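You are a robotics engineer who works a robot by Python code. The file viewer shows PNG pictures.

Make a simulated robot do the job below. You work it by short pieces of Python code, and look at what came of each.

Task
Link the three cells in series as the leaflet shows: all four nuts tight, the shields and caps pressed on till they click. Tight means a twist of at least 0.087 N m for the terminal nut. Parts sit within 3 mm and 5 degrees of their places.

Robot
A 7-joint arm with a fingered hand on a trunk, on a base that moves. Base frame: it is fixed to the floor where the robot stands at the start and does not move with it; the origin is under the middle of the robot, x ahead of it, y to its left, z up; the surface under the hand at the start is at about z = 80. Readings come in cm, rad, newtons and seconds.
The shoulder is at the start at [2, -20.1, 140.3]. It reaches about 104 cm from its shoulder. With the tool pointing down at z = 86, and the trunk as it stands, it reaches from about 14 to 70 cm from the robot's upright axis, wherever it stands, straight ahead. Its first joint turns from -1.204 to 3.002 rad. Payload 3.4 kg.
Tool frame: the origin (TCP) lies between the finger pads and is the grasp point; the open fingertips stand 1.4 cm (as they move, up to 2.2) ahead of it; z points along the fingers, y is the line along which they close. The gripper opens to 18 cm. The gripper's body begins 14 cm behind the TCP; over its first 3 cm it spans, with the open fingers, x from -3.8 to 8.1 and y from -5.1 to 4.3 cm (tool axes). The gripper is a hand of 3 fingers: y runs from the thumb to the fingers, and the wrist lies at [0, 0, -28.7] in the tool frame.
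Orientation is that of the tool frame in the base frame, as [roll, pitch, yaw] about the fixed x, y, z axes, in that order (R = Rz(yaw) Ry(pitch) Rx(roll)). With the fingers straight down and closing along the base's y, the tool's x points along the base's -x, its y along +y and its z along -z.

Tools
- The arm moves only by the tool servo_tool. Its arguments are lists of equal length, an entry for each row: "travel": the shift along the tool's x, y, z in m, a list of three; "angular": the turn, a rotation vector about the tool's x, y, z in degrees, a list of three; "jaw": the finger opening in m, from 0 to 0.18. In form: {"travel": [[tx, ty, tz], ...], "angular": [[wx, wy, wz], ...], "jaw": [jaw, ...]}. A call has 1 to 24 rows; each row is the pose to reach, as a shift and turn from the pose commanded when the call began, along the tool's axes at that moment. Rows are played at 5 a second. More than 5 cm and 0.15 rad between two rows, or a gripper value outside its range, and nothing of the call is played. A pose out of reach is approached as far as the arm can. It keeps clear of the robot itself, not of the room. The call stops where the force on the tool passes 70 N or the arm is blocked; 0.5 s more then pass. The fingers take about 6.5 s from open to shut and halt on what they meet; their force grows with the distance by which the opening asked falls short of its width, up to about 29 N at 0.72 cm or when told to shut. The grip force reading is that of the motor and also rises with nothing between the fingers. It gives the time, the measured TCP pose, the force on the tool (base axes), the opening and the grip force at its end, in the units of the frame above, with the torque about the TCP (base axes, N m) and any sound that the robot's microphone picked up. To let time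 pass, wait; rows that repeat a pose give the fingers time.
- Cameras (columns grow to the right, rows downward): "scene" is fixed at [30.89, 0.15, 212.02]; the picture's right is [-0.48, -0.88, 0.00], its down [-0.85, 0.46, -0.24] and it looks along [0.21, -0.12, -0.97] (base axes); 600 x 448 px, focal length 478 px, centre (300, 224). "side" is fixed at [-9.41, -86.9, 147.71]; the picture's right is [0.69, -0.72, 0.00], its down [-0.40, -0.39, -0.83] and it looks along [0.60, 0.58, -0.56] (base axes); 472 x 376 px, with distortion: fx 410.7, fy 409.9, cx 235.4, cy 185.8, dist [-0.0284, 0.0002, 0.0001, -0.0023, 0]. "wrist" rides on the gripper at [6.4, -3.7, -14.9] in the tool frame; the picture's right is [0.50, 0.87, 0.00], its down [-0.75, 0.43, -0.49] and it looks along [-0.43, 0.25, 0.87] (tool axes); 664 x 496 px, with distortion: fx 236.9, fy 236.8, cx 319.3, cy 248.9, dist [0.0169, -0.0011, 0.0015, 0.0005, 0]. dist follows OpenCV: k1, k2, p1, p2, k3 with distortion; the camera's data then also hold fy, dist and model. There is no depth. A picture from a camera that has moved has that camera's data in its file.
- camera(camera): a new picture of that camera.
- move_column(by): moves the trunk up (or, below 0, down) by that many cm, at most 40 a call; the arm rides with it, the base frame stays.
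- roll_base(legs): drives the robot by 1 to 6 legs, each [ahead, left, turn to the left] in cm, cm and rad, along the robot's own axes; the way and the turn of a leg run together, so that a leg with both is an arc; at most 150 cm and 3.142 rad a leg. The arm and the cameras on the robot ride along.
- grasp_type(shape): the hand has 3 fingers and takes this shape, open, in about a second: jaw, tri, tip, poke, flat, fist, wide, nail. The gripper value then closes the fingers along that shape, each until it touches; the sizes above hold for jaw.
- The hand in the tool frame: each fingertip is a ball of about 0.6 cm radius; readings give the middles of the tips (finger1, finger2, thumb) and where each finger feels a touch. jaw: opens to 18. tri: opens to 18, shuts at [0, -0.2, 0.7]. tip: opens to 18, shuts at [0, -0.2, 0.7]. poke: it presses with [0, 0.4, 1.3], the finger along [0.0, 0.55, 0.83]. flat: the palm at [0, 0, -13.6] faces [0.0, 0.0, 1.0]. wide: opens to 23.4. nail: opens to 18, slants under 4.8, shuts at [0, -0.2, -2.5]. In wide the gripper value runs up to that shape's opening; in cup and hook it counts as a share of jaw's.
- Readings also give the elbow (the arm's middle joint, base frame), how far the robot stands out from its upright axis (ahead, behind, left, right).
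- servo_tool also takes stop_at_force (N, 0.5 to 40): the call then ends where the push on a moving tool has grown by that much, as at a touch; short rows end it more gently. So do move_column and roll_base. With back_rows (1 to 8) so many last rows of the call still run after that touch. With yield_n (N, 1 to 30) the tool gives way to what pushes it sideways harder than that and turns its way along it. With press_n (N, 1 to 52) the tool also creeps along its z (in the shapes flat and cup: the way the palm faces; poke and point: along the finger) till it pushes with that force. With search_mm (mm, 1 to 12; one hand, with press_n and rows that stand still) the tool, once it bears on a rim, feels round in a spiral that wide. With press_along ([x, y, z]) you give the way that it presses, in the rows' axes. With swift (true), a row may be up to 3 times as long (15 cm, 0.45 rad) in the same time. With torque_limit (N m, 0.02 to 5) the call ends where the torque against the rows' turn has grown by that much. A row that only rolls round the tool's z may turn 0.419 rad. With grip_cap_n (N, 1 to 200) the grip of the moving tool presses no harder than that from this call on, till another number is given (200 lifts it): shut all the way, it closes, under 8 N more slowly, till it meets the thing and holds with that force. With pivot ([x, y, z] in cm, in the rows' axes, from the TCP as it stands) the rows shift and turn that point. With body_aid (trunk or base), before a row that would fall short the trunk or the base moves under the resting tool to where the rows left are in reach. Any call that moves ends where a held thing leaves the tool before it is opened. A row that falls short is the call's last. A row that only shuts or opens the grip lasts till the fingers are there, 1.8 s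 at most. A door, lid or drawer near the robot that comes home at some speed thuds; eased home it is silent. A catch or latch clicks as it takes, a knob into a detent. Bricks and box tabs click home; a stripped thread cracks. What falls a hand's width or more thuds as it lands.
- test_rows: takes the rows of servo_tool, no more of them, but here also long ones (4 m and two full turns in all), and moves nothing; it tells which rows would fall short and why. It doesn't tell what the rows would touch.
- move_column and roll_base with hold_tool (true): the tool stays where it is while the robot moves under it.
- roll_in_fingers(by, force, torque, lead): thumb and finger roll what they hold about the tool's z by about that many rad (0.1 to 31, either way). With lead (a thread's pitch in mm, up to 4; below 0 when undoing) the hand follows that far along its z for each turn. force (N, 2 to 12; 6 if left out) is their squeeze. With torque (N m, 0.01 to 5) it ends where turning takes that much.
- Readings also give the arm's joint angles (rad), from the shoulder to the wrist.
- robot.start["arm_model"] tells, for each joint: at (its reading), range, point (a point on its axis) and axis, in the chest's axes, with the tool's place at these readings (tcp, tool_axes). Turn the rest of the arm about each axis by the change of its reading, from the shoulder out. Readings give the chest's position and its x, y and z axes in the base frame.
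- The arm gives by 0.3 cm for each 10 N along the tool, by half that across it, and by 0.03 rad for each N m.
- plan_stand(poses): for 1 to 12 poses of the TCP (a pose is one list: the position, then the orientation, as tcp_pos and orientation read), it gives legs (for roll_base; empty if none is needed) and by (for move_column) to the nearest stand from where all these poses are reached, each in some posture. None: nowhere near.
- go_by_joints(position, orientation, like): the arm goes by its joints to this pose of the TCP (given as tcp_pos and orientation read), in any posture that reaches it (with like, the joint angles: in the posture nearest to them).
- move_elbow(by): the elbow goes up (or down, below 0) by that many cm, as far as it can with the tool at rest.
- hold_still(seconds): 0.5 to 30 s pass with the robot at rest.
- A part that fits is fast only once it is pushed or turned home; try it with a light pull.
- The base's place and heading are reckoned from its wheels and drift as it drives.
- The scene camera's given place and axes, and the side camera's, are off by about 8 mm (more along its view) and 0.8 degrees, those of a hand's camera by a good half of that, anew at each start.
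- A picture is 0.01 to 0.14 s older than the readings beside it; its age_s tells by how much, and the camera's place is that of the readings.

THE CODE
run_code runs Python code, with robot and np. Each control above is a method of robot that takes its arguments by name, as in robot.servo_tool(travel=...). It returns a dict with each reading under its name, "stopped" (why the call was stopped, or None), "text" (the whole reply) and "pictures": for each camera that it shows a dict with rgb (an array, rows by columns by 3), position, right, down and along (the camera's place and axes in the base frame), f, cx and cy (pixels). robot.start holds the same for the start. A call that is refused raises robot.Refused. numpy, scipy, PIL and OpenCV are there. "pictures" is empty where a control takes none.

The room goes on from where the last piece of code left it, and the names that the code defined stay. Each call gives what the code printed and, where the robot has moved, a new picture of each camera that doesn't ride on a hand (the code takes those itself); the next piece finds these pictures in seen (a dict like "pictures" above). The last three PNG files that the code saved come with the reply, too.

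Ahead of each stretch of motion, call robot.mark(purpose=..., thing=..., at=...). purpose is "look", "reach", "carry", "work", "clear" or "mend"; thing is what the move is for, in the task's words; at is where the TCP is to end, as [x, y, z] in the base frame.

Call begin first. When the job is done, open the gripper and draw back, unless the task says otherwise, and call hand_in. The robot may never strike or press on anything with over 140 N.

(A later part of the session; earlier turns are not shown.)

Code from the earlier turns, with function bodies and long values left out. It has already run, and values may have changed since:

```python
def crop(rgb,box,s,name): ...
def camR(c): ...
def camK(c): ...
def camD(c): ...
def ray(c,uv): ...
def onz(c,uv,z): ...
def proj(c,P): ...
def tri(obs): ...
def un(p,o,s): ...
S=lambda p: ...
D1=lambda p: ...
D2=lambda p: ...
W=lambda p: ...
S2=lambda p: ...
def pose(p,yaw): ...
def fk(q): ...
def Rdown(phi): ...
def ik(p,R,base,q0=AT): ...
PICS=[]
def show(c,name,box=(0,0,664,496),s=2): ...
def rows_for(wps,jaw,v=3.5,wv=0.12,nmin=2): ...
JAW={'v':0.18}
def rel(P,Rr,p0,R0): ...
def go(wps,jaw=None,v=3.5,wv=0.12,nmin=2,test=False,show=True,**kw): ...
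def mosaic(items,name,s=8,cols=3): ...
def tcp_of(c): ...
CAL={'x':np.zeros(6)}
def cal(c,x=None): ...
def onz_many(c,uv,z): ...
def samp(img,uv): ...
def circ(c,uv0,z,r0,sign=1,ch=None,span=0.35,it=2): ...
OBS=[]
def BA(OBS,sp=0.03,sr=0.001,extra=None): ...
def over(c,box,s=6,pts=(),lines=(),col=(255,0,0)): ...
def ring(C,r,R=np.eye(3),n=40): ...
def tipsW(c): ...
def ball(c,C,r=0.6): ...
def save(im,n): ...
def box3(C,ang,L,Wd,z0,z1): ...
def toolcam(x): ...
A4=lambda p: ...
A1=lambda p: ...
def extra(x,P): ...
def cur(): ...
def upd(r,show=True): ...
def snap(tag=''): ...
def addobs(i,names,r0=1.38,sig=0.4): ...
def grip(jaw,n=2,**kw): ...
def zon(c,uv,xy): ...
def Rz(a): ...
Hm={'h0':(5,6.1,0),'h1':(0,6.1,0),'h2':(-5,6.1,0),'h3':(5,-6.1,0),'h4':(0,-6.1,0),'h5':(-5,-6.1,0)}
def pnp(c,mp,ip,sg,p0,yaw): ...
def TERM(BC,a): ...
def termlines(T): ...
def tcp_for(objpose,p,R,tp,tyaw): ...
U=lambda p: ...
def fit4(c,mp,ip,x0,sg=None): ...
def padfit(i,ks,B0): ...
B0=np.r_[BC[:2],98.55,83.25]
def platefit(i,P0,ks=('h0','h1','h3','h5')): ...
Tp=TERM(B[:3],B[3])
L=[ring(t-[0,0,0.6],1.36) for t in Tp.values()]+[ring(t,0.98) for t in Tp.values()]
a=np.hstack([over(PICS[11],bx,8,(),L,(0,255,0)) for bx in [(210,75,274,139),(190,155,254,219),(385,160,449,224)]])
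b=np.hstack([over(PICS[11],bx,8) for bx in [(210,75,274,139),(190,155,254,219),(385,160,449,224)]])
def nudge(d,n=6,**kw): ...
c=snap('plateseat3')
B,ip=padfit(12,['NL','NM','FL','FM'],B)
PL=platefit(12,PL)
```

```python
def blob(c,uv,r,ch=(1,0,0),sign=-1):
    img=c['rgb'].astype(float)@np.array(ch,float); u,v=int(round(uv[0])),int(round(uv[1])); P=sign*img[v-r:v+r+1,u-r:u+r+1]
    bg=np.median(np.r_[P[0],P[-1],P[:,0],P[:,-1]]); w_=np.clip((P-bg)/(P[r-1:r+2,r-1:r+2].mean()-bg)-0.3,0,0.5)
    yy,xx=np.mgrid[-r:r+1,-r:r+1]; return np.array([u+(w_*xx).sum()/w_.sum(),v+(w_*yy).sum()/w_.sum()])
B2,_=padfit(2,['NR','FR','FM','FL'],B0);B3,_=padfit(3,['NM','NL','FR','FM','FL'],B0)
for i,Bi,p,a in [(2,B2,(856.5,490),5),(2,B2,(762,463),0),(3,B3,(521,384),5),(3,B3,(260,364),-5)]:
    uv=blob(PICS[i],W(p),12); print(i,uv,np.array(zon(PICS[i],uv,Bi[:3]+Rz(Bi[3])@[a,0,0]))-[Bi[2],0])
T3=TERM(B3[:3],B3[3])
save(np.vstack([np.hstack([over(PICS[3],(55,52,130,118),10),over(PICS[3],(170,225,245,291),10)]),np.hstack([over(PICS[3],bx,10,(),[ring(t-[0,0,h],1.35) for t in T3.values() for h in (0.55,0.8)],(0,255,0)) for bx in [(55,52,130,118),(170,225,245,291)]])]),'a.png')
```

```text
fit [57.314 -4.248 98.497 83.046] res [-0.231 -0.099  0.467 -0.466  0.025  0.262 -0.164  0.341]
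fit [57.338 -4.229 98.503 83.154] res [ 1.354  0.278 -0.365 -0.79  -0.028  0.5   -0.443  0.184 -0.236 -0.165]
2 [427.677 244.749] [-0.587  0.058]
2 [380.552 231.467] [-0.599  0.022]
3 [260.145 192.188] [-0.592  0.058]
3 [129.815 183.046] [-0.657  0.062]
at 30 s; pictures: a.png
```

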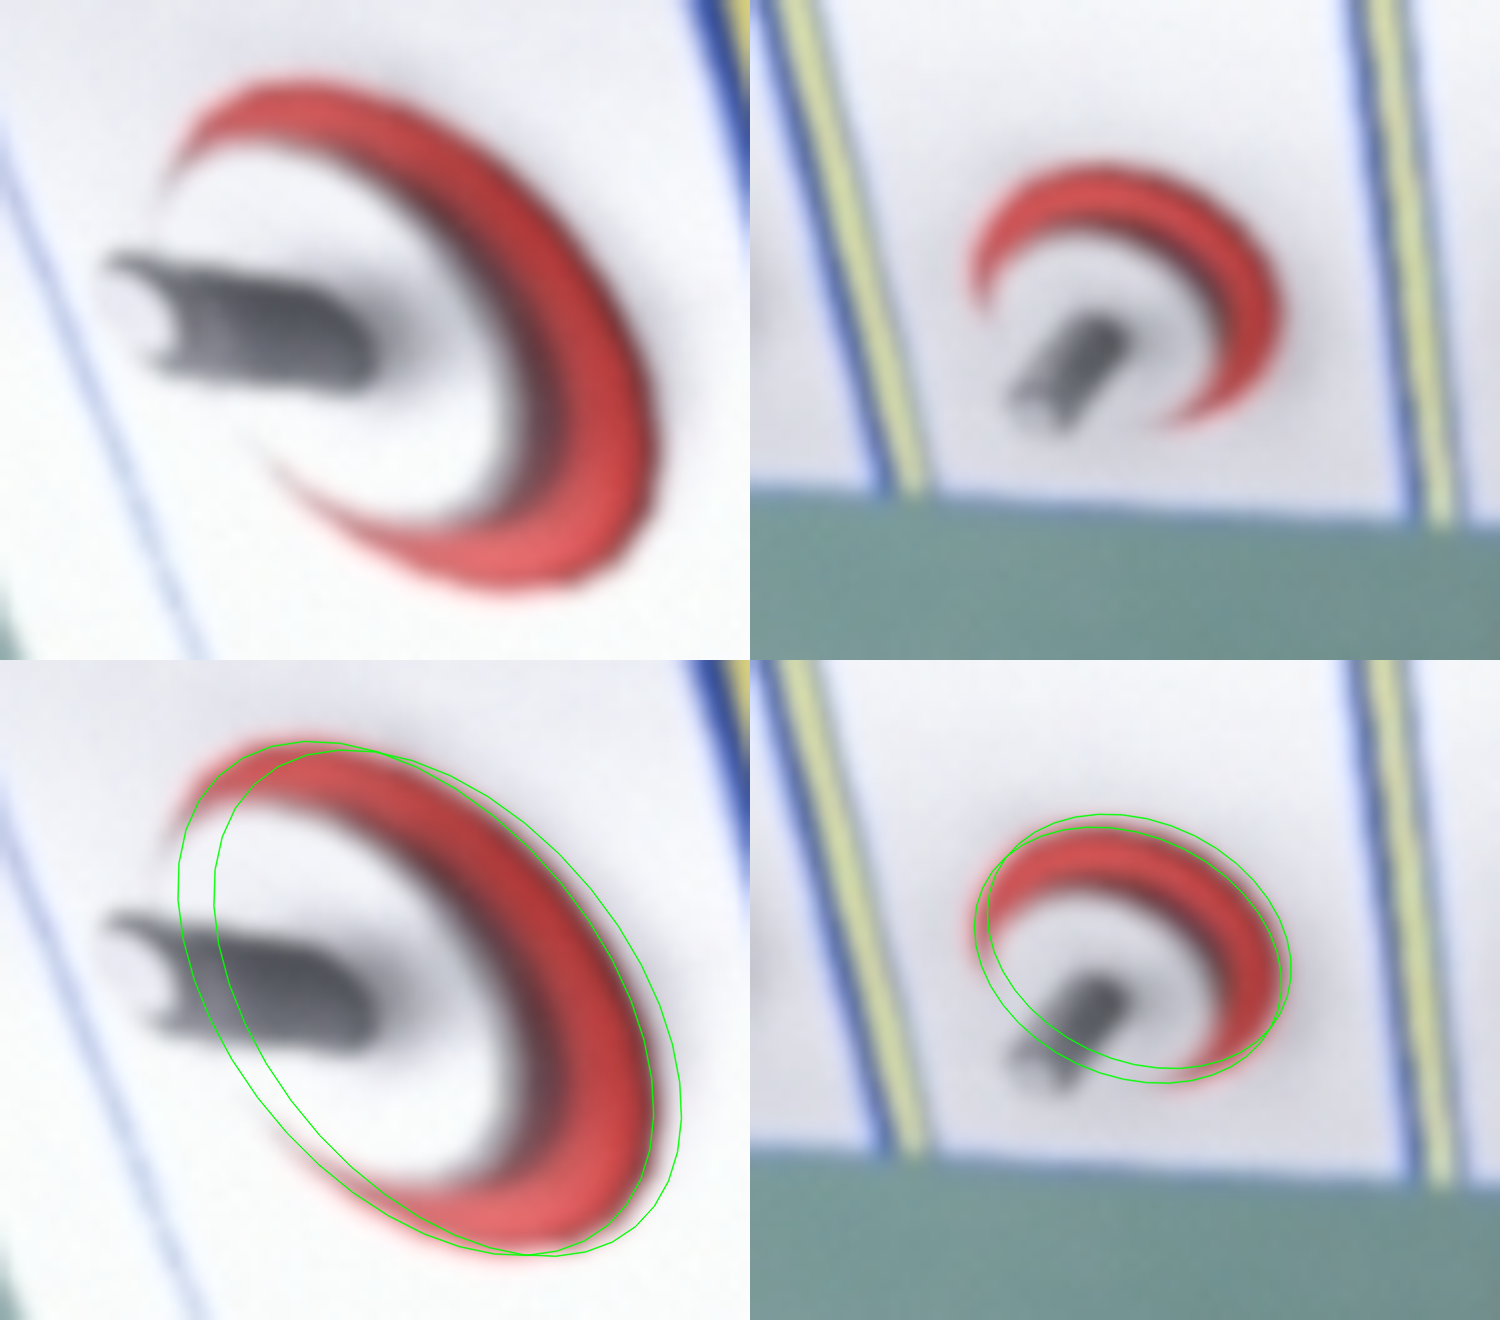

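```python
for k,uv in zip(['NL','NM','FL','FM'],ip): OBS.append((12,'pad'+k,uv,0.35))
a_=onz(cal(PICS[1]),W((676,509)),80.3);b_=onz(cal(PICS[1]),W((713,488)),80.3);L1=(a_+b_)/2;print(a_,b_,L1,np.degrees(np.arctan2(*(b_-a_)[[1,0]])))
robot.mark(purpose='clear',thing='cover plate',at=[58,-5,104])
grip(0.04,1)
go([((58,-4.7,102.5),77),((57.6,-8,104.5),100)],v=2.5)
c=snap('afterplate'); show(c,'a.png')
robot.mark(purpose='reach',thing='link',at=[L1[0],L1[1],81.5])
go([((56,-22,103),130),((55.5,-28,90),153.5)],v=3,jaw=0.05)
c=snap('link1a'); show(c,'b.png')
```

```text
[ 59.671 -29.655  80.3  ] [ 55.166 -27.494  80.3  ] [ 57.418 -28.575  80.3  ] 154.36753699950387
time: 31.9; tcp_pos: [57.96, -4.6, 99.84]; ft_force: [-0.2, -0.5, 0.1]; mean force: [0.0, 0.29, 0.82]; torque: [0.0, 0.02, -0.02]; gripper_width: 4.16; grasp_force: 0.1; shape: jaw; fingertips: [[2.19, 1.31, 0.69], [-2.35, 1.42, 0.72], [0.11, -2.63, 0.73]]; joint angles: [1.621, 0.955, -1.55, 2.309, 1.618, -1.569, 1.587]; elbow: [41.06, -37.42, 128.18] 
--
time: 33.6; tcp_pos: [57.47, -7.82, 104.27]; ft_force: [-0.3, -0.1, 0.1]; torque: [0.02, 0.01, -0.01]; gripper_width: 4.17; grasp_force: 0.0; shape: jaw; fingertips: [[2.34, 1.29, 0.69], [-2.35, 1.42, 0.72], [0.11, -2.63, 0.73]]; joint angles: [1.677, 1.014, -1.477, 2.318, 1.712, -1.67, 1.143]; elbow: [38.73, -38.91, 129.16] 
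--
pic 13 afterplate [ 57.611  -8.059 104.247] [-179.984    0.247   99.585]
time: 36.4; tcp_pos: [55.48, -28.34, 90.18]; ft_force: [0.8, -0.3, 0.0]; torque: [0.01, 0.01, 0.01]; gripper_width: 5.1; grasp_force: 0.0; shape: jaw; fingertips: [[2.64, 1.53, 0.68], [-2.72, 1.61, 0.63], [0.03, -3.2, 0.68]]; joint angles: [1.381, 1.44, -1.593, 2.222, 1.398, -1.407, -0.316]; elbow: [23.7, -45.82, 125.66] 
--
pic 14 link1a [ 55.446 -28.264  90.099] [-179.983    0.264  153.77 ]
at 36 s; pictures: scene, side, a.png, b.png
```

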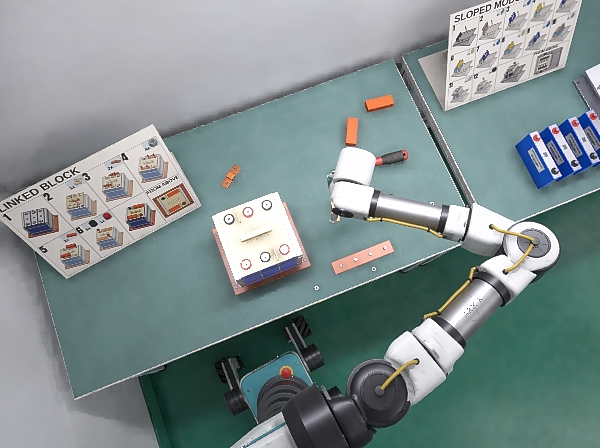

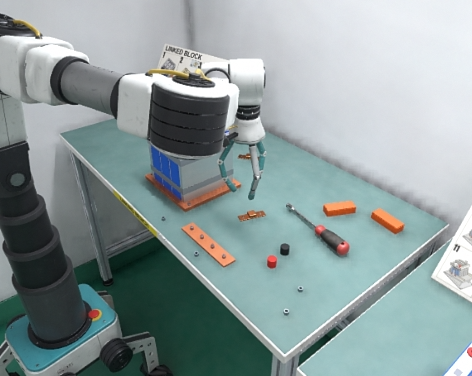

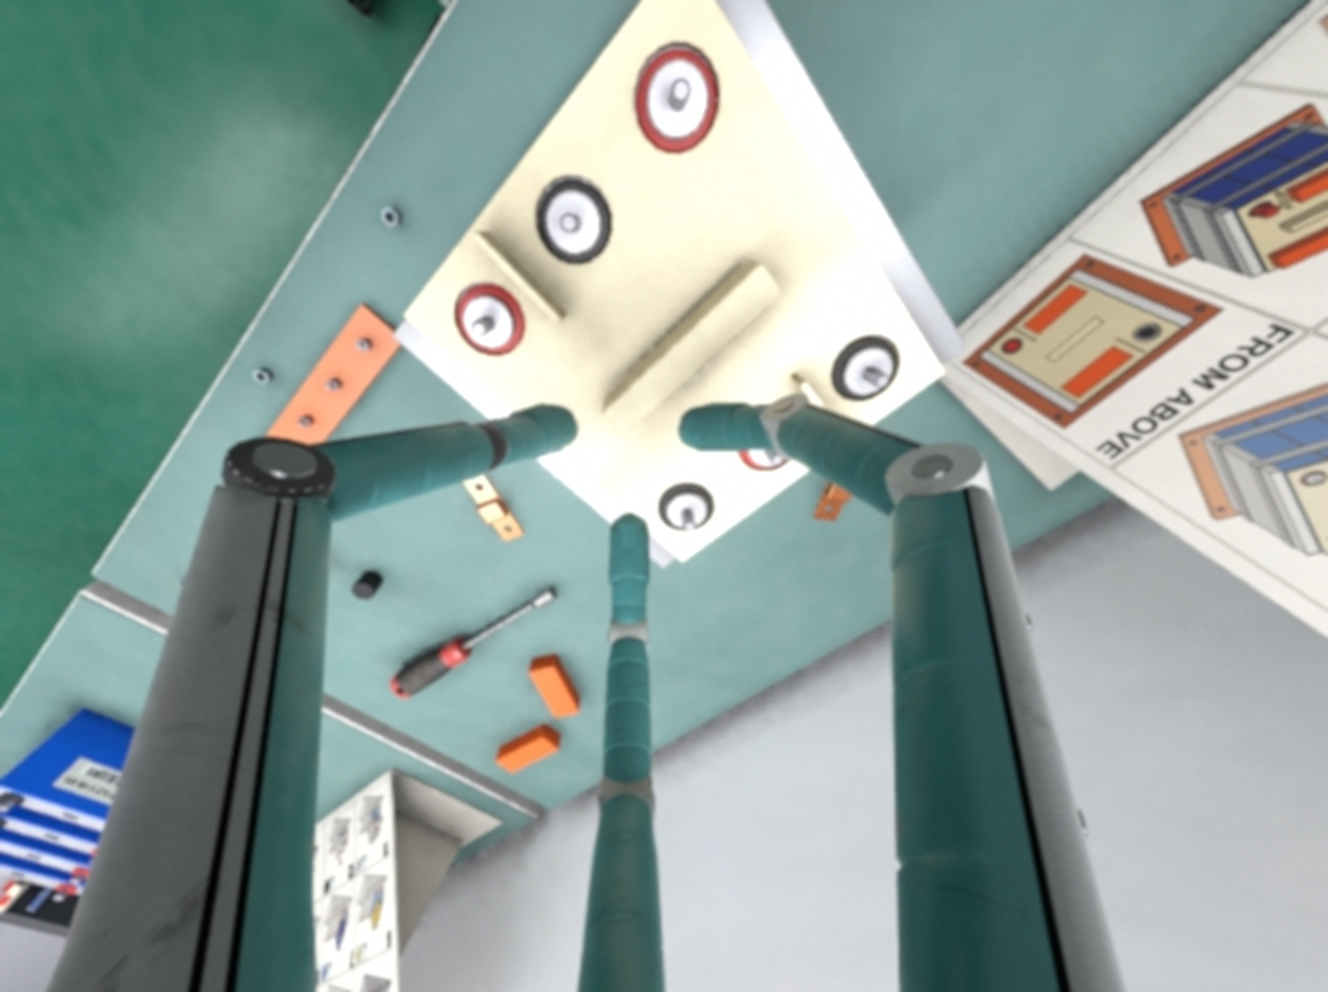

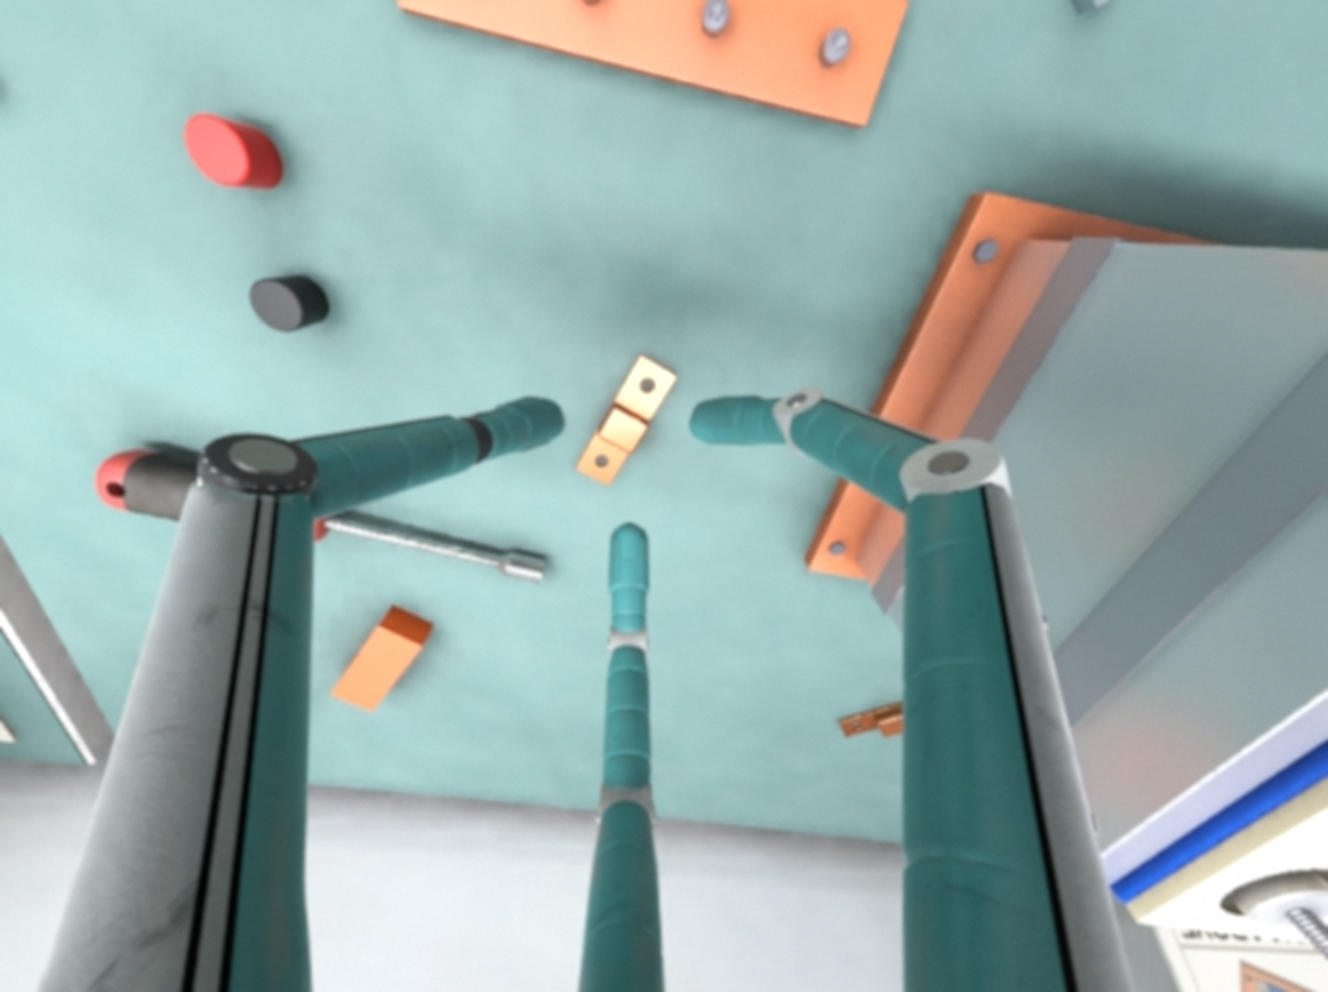

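```python
B,ip=padfit(13,['NL','NM','NR','FL','FR'],B)
for k,uv in zip(['NL','NM','NR','FL','FR'],ip): OBS.append((13,'pad'+k,uv,0.35))
PL=platefit(13,PL,('h0','h1','h2','h3','h5'))
for i,k,p,r in [(14,'l1b',(647,385),6),(14,'l1a',(601,461),5),(13,'l1b',(479,487),3),(13,'l1a',(508,528),3),(1,'l1a',(676,509),2)]:
    OBS.append((i,k,blob(PICS[i],W(p),r,(1,-0.5,0)),0.4 if i==14 else 0.6));print(OBS[-1],W(p))
for i,k,p in [(13,'nutA',(389,216)),(13,'nutB',(261,376)),(1,'nutB',(806.5,337.5)),(14,'bNR',(985,251)),(14,'bFR',(837,549)),(14,'capR',(217,150)),(14,'capB',(276,305)),(1,'capR',(618,352)),(1,'capB',(597,400.5)),(2,'capR',(79,68)),(2,'capB',(123,182.5)),(13,'capB',(362,589))]:
    OBS.append((i,k,np.array(W(p)),0.6))
x,PTS,Dd,s=BA(OBS,0.04,0.001,extra); CAL['x']=x
for k,v in PTS.items(): print(k,v)
print(Dd)
sdn=seen['side']
mosaic([(PICS[14],(280,170,350,250)),(PICS[14],(345,0,435,50)),(sdn,(222,190,282,240)),(PICS[14],(400,330,470,390)),(PICS[13],(120,140,200,220)),(PICS[4],(135,310,195,370))],'a.png',7,3)
```

```text
fit [57.446 -4.406 98.661 83.147] res [-0.607 -0.033  0.047 -0.088  0.598 -0.73  -0.228  0.12   0.374  1.156]
h0 (array([51.949,  1.331, 98.331]), np.float64(1.4130103976490551), np.float64(0.007626494134287176))
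h1 (array([51.349, -3.664, 98.331]), np.float64(1.395268706451196), np.float64(0.01404367119911254))
h2 (array([50.756, -8.642, 98.331]), np.float64(1.4000125476800098), np.float64(0.013184556289004168))
h3 (array([64.085, -0.14 , 98.331]), np.float64(1.3905020884400723), np.float64(0.013124194863813776))
h5 (array([ 62.869, -10.073,  98.331]), np.float64(1.3842792604664242), np.float64(0.01261902804660564))
[57.416 -4.383 98.385  0.393 -0.268 83.154] [-0.075  0.002  0.097 -0.02  -0.09  -0.026 -0.025  0.093  0.124 -0.053]
fit [57.409 -4.379 98.375 83.156] res [-0.483  0.409  0.212 -0.367  0.06  -0.522  0.079 -0.099  0.216  0.703]
(14, 'l1b', array([323.214, 192.261]), 0.4) (323.0, 192.0)
(14, 'l1a', array([300.326, 230.174]), 0.4) (300.0, 230.0)
(13, 'l1b', array([239.108, 242.995]), 0.6) (239.0, 243.0)
(13, 'l1a', array([253.458, 263.734]), 0.6) (253.5, 263.5)
(1, 'l1a', array([337.563, 254.156]), 0.6) (337.5, 254.0)
cost 27.074428118924686 cal [0.029 0.313 0.416] [-0.383 -0.016 -0.258] sd [0.045 0.033 0.116] [0.079 0.111 0.063]
bFL [66.439  4.775 81.463]
bFR [ 64.042 -15.394  81.431]
bNL [50.577  6.815 81.454]
bNR [ 48.105 -13.505  81.471]
capB [ 52.274 -43.947  82.159]
capR [ 46.899 -44.411  82.171]
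h0 [52.564 35.303 80.584]
h1 [55.544 31.282 80.56 ]
h2 [58.531 27.263 80.533]
h3 [62.329 42.564 80.602]
h4 [65.341 38.561 80.542]
h5 [68.28  34.555 80.595]
l1a [ 59.684 -29.643  80.459]
l1b [ 55.222 -27.434  80.416]
nutA [ 39.67  -12.713  80.419]
nutB [ 36.888 -29.304  80.892]
p1 [ 42.057 -21.74   81.332]
p2 [ 41.554 -26.207  81.33 ]
padFL [64.052 -0.05  98.539]
padFM [63.433 -5.068 98.566]
padFR [ 62.837 -10.044  98.56 ]
padNL [51.849  1.39  98.589]
padNM [51.248 -3.608 98.59 ]
padNR [50.659 -8.588 98.64 ]
sFL [64.704 -0.269 98.457]
sFM [63.613 -5.243 99.479]
sNL [51.817  1.348 99.814]
sNM [51.221 -3.683 99.756]
tFL [64.009 -0.05  98.05 ]
tFM [63.414 -5.032 98.023]
tFR [ 62.847 -10.024  97.996]
tNM [51.25  -3.581 98.07 ]
tNR [50.655 -8.564 98.03 ]
{1: array([ 0.   ,  0.003, -0.003, -0.   ,  0.   ,  0.   ]), 2: array([-0.072, -0.034, -0.017,  0.001, -0.   ,  0.001]), 3: array([-0.024, -0.032, -0.062,  0.   , -0.001, -0.001]), 4: array([ 0.062, -0.017,  0.002,  0.   ,  0.001,  0.   ]), 5: array([-0.033,  0.025, -0.023, -0.   , -0.   , -0.   ]), 6: array([-0.002, -0.016,  0.019,  0.   ,  0.   ,  0.   ]), 8: array([-0.023, -0.003,  0.   ,  0.   , -0.   ,  0.   ]), 9: array([ 0.052,  0.015,  0.008, -0.   ,  0.   , -0.   ]), 12: array([ 0.026, -0.005,  0.031,  0.   ,  0.   ,  0.   ]), 13: array([ 0.067, -0.066,  0.014,  0.   ,  0.   , -0.   ]), 14: array([-0.005,  0.01 ,  0.008, -0.   , -0.   ,  0.   ])}
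at 36 s; pictures: a.png
```

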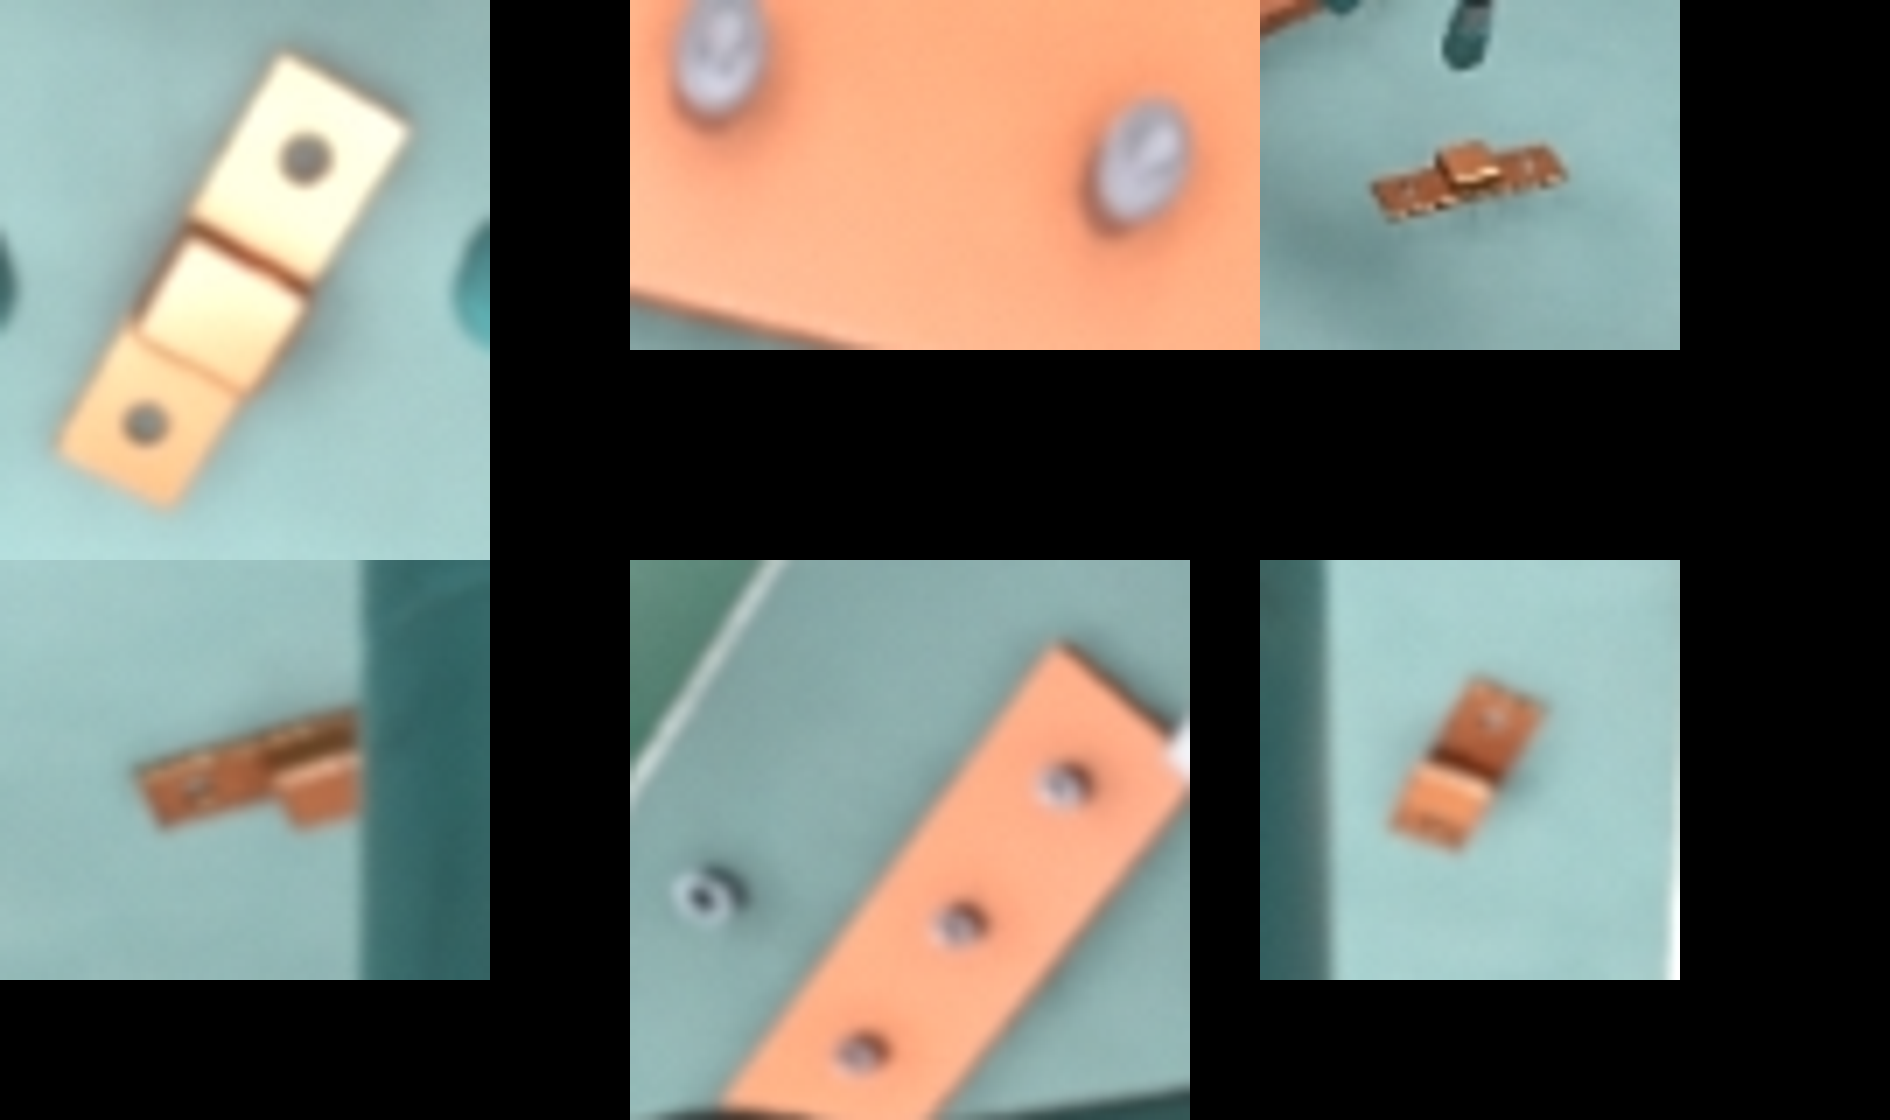

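```python
c=cal(PICS[14]);U=lambda p:un(p,(280,170),7)
L1=(PTS['l1a']+PTS['l1b'])/2;d=PTS['l1b']-PTS['l1a'];a1=np.degrees(np.arctan2(d[1],d[0]));print(L1,a1)
for p in [(283,46),(415,127),(173,515),(52,452)]: print(Rz(a1).T@(onz(c,U(p),80.5)-L1))
for z in (81,81.2,81.4):
    print(z,[Rz(a1).T@(onz(c,U(p),z)-L1) for p in [(191,236),(309,299),(249,400),(133,333)]])
print([Rz(a1).T@(onz(c,U(p),80.5)-L1) for p in [(192,216),(313,282)]])
print(circ(c,U((305,159)),80.45,0.35,1,(1,0,0),0.5))
```

```text
[ 57.453 -28.538  80.438] 153.66007382834297
[3.758 1.148 0.062]
[ 3.732 -1.098  0.062]
[-3.697 -1.132  0.062]
[-3.664  1.108  0.062]
81 [array([0.804, 0.987, 0.562]), array([ 0.837, -1.021,  0.562]), array([-1.062, -1.071,  0.562]), array([-0.984,  1.008,  0.562])]
81.2 [array([0.868, 1.013, 0.762]), array([ 0.901, -0.978,  0.762]), array([-0.981, -1.028,  0.762]), array([-0.904,  1.034,  0.762])]
81.4 [array([0.933, 1.039, 0.962]), array([ 0.966, -0.936,  0.962]), array([-0.901, -0.984,  0.962]), array([-0.824,  1.059,  0.962])]
[array([0.922, 1.059, 0.062]), array([ 0.943, -1.04 ,  0.062])]
(array([323.081, 192.137]), array([ 55.184, -27.457,  80.45 ]), np.float64(0.36511053015833367), np.float64(0.010749899536979218))
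at 36 s; pictures: none, as the robot has not moved
```

```python
L1=(onz(c,[o[2] for o in OBS if o[:2]==(14,'l1a')][0],80.44)+onz(c,[o[2] for o in OBS if o[:2]==(14,'l1b')][0],80.44))/2
g=L1+Rdown(a1)[:,1]*1.15;print(g)
robot.mark(purpose='reach',thing='link',at=[g[0],g[1],81.6])
go([((g[0],g[1],84.5),a1),((g[0],g[1],82.6),a1)],v=2)
c=snap('link1b'); show(c,'a.png',(230,150,400,300),7)
def linkfit(i,L0,holes=(1,-1),free=False):
    c=cal(PICS[i]);out=[]
    for sgn in holes:
        P=L0[:3]+Rz(L0[3])@np.array([2.5*sgn,0,0]); uv=blob(c,proj(c,P)[0],8,(1,-0.5,0)); o=circ(c,uv,P[2],0.37,1,(1,-0.3,0),0.5,3);out.append(o[1]);print(o)
    d=out[0]-out[1];r=np.r_[(out[0]+out[1])/2,np.degrees(np.arctan2(d[1],d[0]))];print('link',r,np.linalg.norm(d),'in tool',PICS[i]['R'].T@(r[:3]-PICS[i]['p']));return r
Lk=linkfit(15,np.r_[L1,a1])
```

```text
[ 57.951 -27.523  80.44 ]
time: 38.1; tcp_pos: [58.03, -27.36, 82.68]; ft_force: [1.0, 0.3, -0.4]; torque: [0.03, -0.01, -0.01]; gripper_width: 5.1; grasp_force: 0.0; shape: jaw; fingertips: [[2.64, 1.53, 0.68], [-2.72, 1.61, 0.63], [0.03, -3.2, 0.68]]; joint angles: [1.347, 1.321, -1.737, 2.087, 1.306, -1.258, -0.298]; elbow: [27.91, -44.53, 123.28] 
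--
pic 15 link1b [ 58.135 -27.385  82.56 ] [-179.964   -0.158  153.809]
(array([315.561, 187.436]), array([ 55.361, -27.43 ,  80.44 ]), np.float64(0.3585165930368452), np.float64(0.00595293951320558))
(array([284.329, 241.568]), array([ 59.821, -29.623,  80.44 ]), np.float64(0.3479589286969923), np.float64(0.011133091959900088))
link [ 57.591 -28.526  80.44  153.806] 4.969578956480213 in tool [-0.022 -1.263  2.121]
at 38 s; pictures: scene, side, a.png
```

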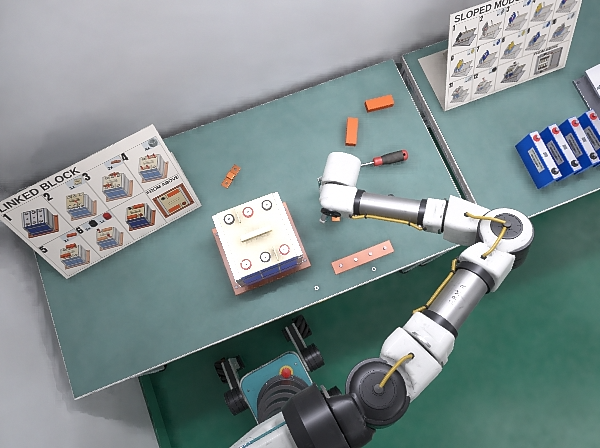

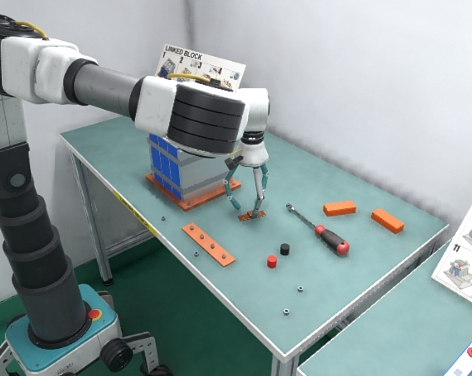

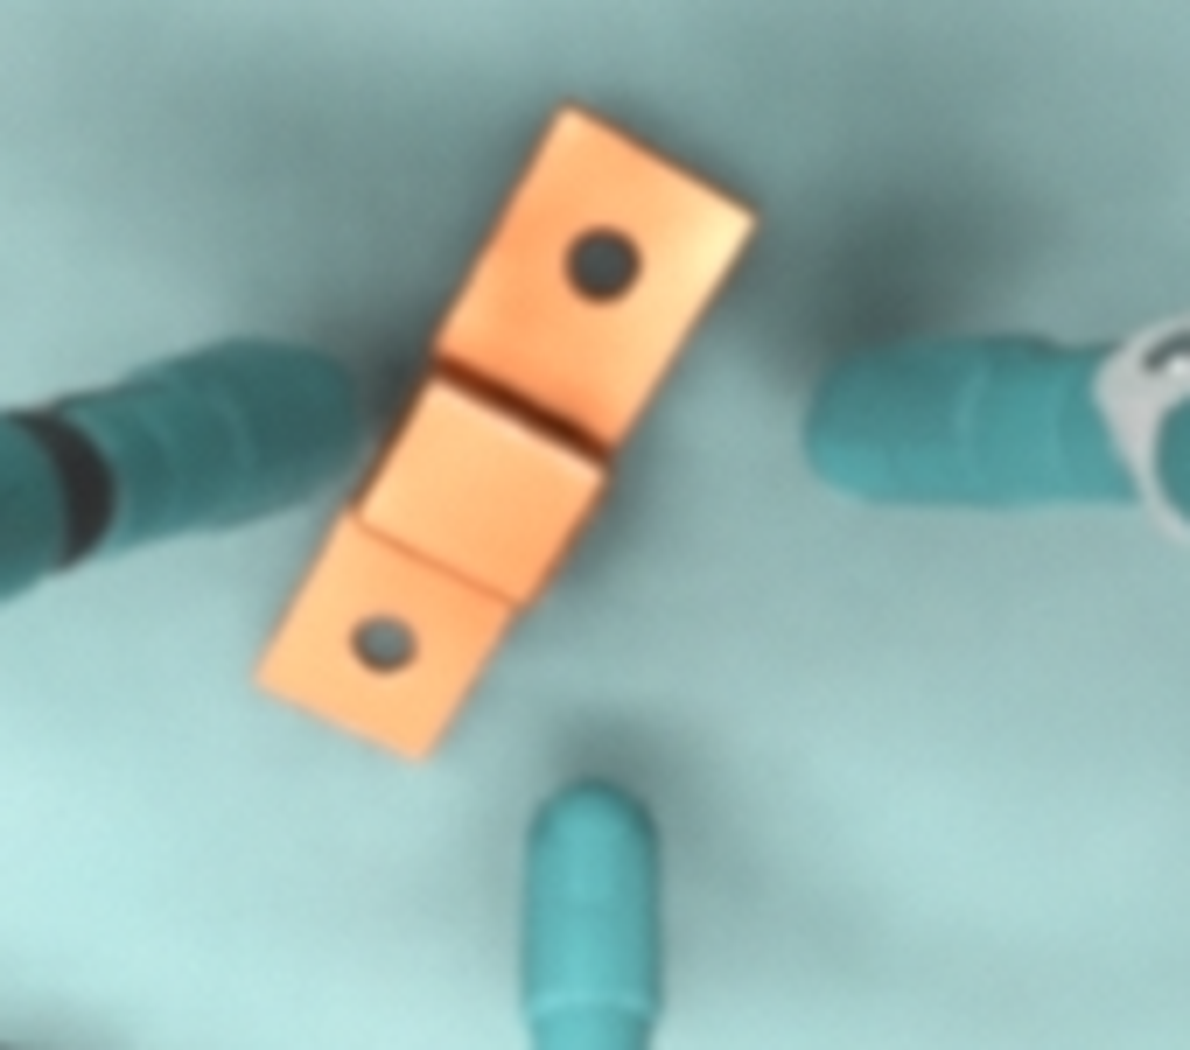

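```python
p,R=cur()
go([(p+R@[0,-0.1,1.4],R)],v=0.25,stop_at_force=3)
c=snap('link1c'); show(c,'a.png',(230,150,400,300),7)
Lk=linkfit(16,np.r_[Lk[:2],80.35,Lk[3]])
```

```text
time: 40.3; tcp_pos: [58.1, -27.49, 81.5]; ft_force: [-0.7, 0.1, 1.4]; torque: [0.01, -0.05, -0.03]; gripper_width: 5.01; grasp_force: 0.0; shape: jaw; fingertips: [[2.64, 1.53, 0.68], [-2.74, 1.5, 0.72], [0.03, -3.2, 0.68]]; touch: [[2.74, 1.71, 1.5], [-2.68, 1.61, 1.51], -]; joint angles: [1.326, 1.311, -1.742, 2.068, 1.29, -1.236, -0.3]; elbow: [28.24, -44.17, 123.16]; stopped in row 8: the force on the tool changed by as much as was asked; the commanded pose now lies on the row's line, as far along as the tool got 
--
STOPPED stopped in row 8: the force on the tool changed by as much as was asked; the commanded pose now lies on the row's line, as far along as the tool got
pic 16 link1c [ 58.11  -27.494  81.532] [-179.926   -0.12   153.762]
(array([316.482, 190.149]), array([ 55.262, -27.474,  80.35 ]), np.float64(0.3724945943653056), np.float64(0.00633965793807556))
(array([283.15 , 247.366]), array([ 59.796, -29.71 ,  80.35 ]), np.float64(0.3572132906941711), np.float64(0.00893605570704642))
link [ 57.529 -28.592  80.35  153.749] 5.055426958233738 in tool [ 0.033 -1.24   1.184]
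at 40 s; pictures: scene, side, a.png
```

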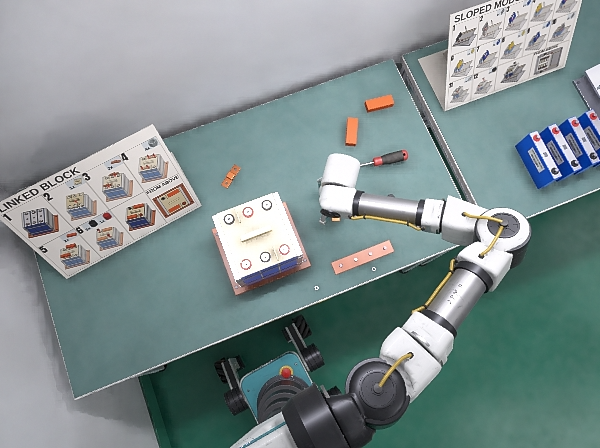

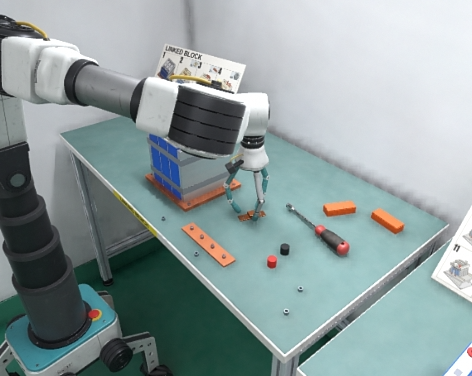

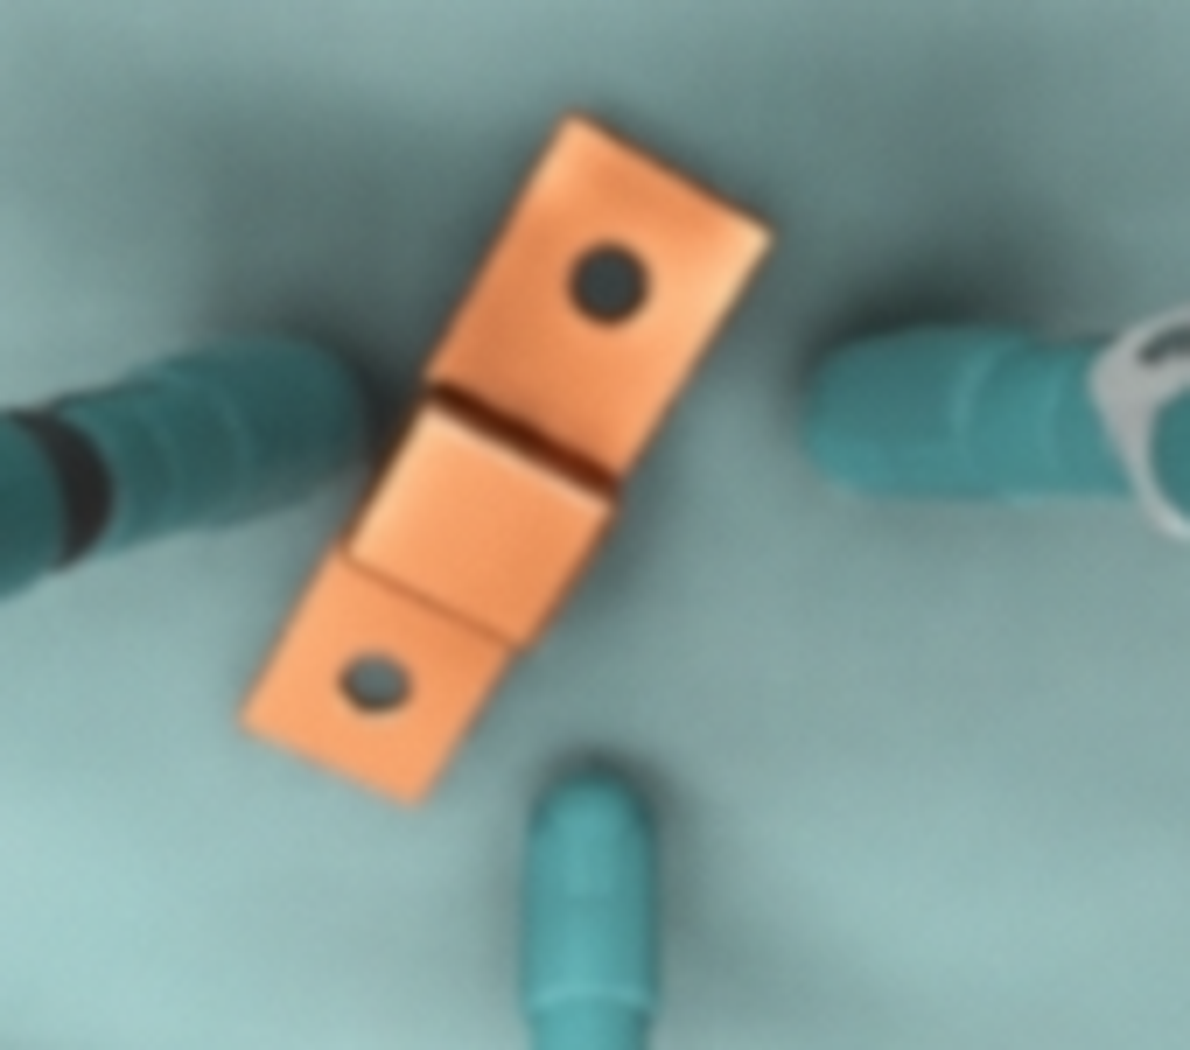

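```python
JAW['v']=0.0
upd(robot.servo_tool(travel=[[0,0,-0.0008]]*4,angular=[[0,0,0]]*4,jaw=[0.05,0,0,0],grip_cap_n=7))
c=snap('link1grip'); show(c,'a.png',(230,150,400,300),7)
```

```text
time: 42.5; tcp_pos: [58.08, -27.49, 81.55]; ft_force: [0.5, 0.7, 1.1]; mean force: [0.0, -0.06, 0.37]; torque: [0.04, 0.01, -0.02]; gripper_width: 2.5; grasp_force: 4.5; shape: jaw; fingertips: [[1.24, 0.92, 0.66], [-1.42, 0.96, 0.61], [0.0, -1.98, 0.71]]; touch: [[1.21, 0.58, 1.0], [-1.35, 0.66, 1.03], [-0.02, -1.6, 0.68]]; joint angles: [1.326, 1.312, -1.742, 2.072, 1.29, -1.237, -0.298]; elbow: [28.0, -44.08, 123.25] 
--
pic 17 link1grip [ 57.96  -27.412  81.482] [-179.903   -0.194  153.756]
at 43 s; pictures: scene, side, a.png
```

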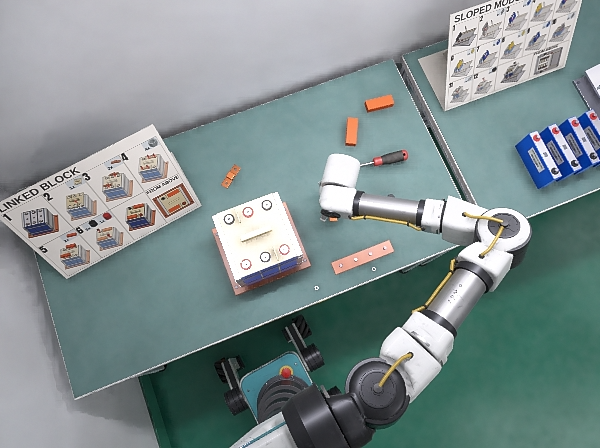

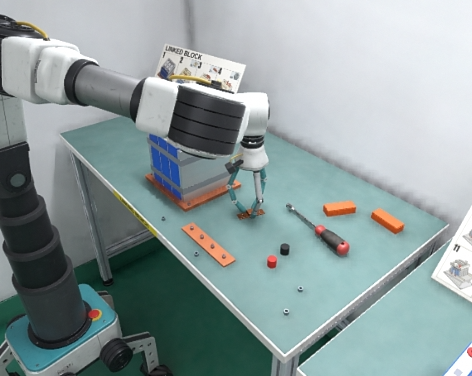

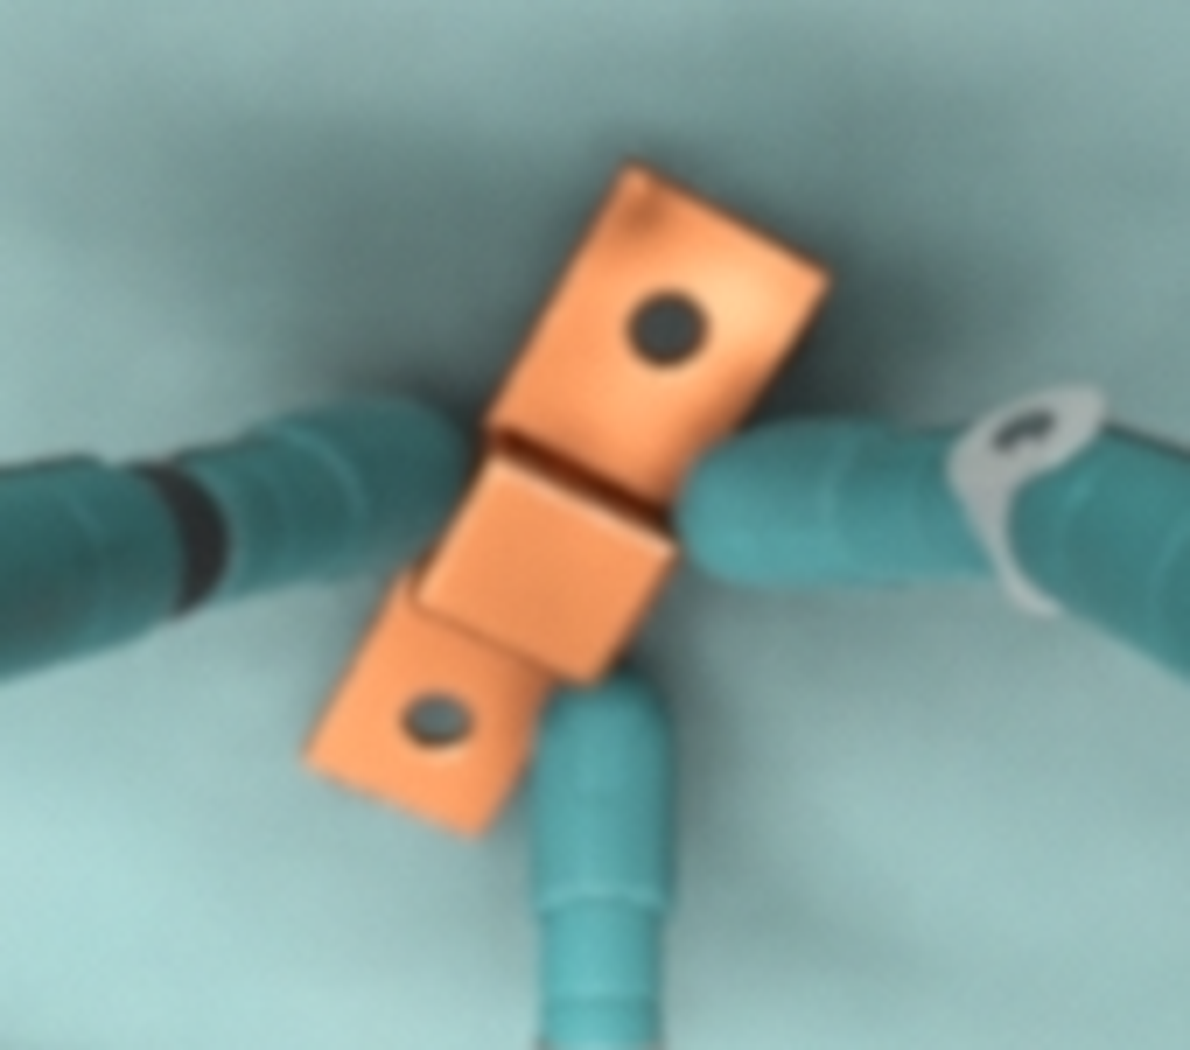

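```python
robot.mark(purpose='carry',thing='link',at=[52,-1.1,100.1])
upd(robot.servo_tool(travel=[[0,0,0],[0,0,0],[0,0,-0.004],[0,0,-0.012],[0,0,-0.02],[0,0,-0.03]],angular=[[0,0,0]]*6,jaw=[0]*6))
c=snap('link1lift'); show(c,'a.png',(230,150,400,300),7)
```

```text
time: 44.2; tcp_pos: [57.85, -27.45, 84.56]; ft_force: [-0.5, 0.6, -0.6]; torque: [0.0, 0.0, 0.0]; gripper_width: 2.44; grasp_force: 7.2; shape: jaw; fingertips: [[1.35, 0.86, 0.7], [-1.35, 0.94, 0.75], [0.0, -1.98, 0.71]]; touch: [[1.32, 0.56, 1.07], [-1.25, 0.54, 1.1], [-0.03, -1.65, 0.64]]; joint angles: [1.363, 1.34, -1.702, 2.112, 1.333, -1.3, -0.304]; elbow: [27.45, -44.64, 123.98] 
--
pic 18 link1lift [ 57.974 -27.459  84.549] [-179.952   -0.07   153.801]
at 44 s; pictures: scene, side, a.png
```

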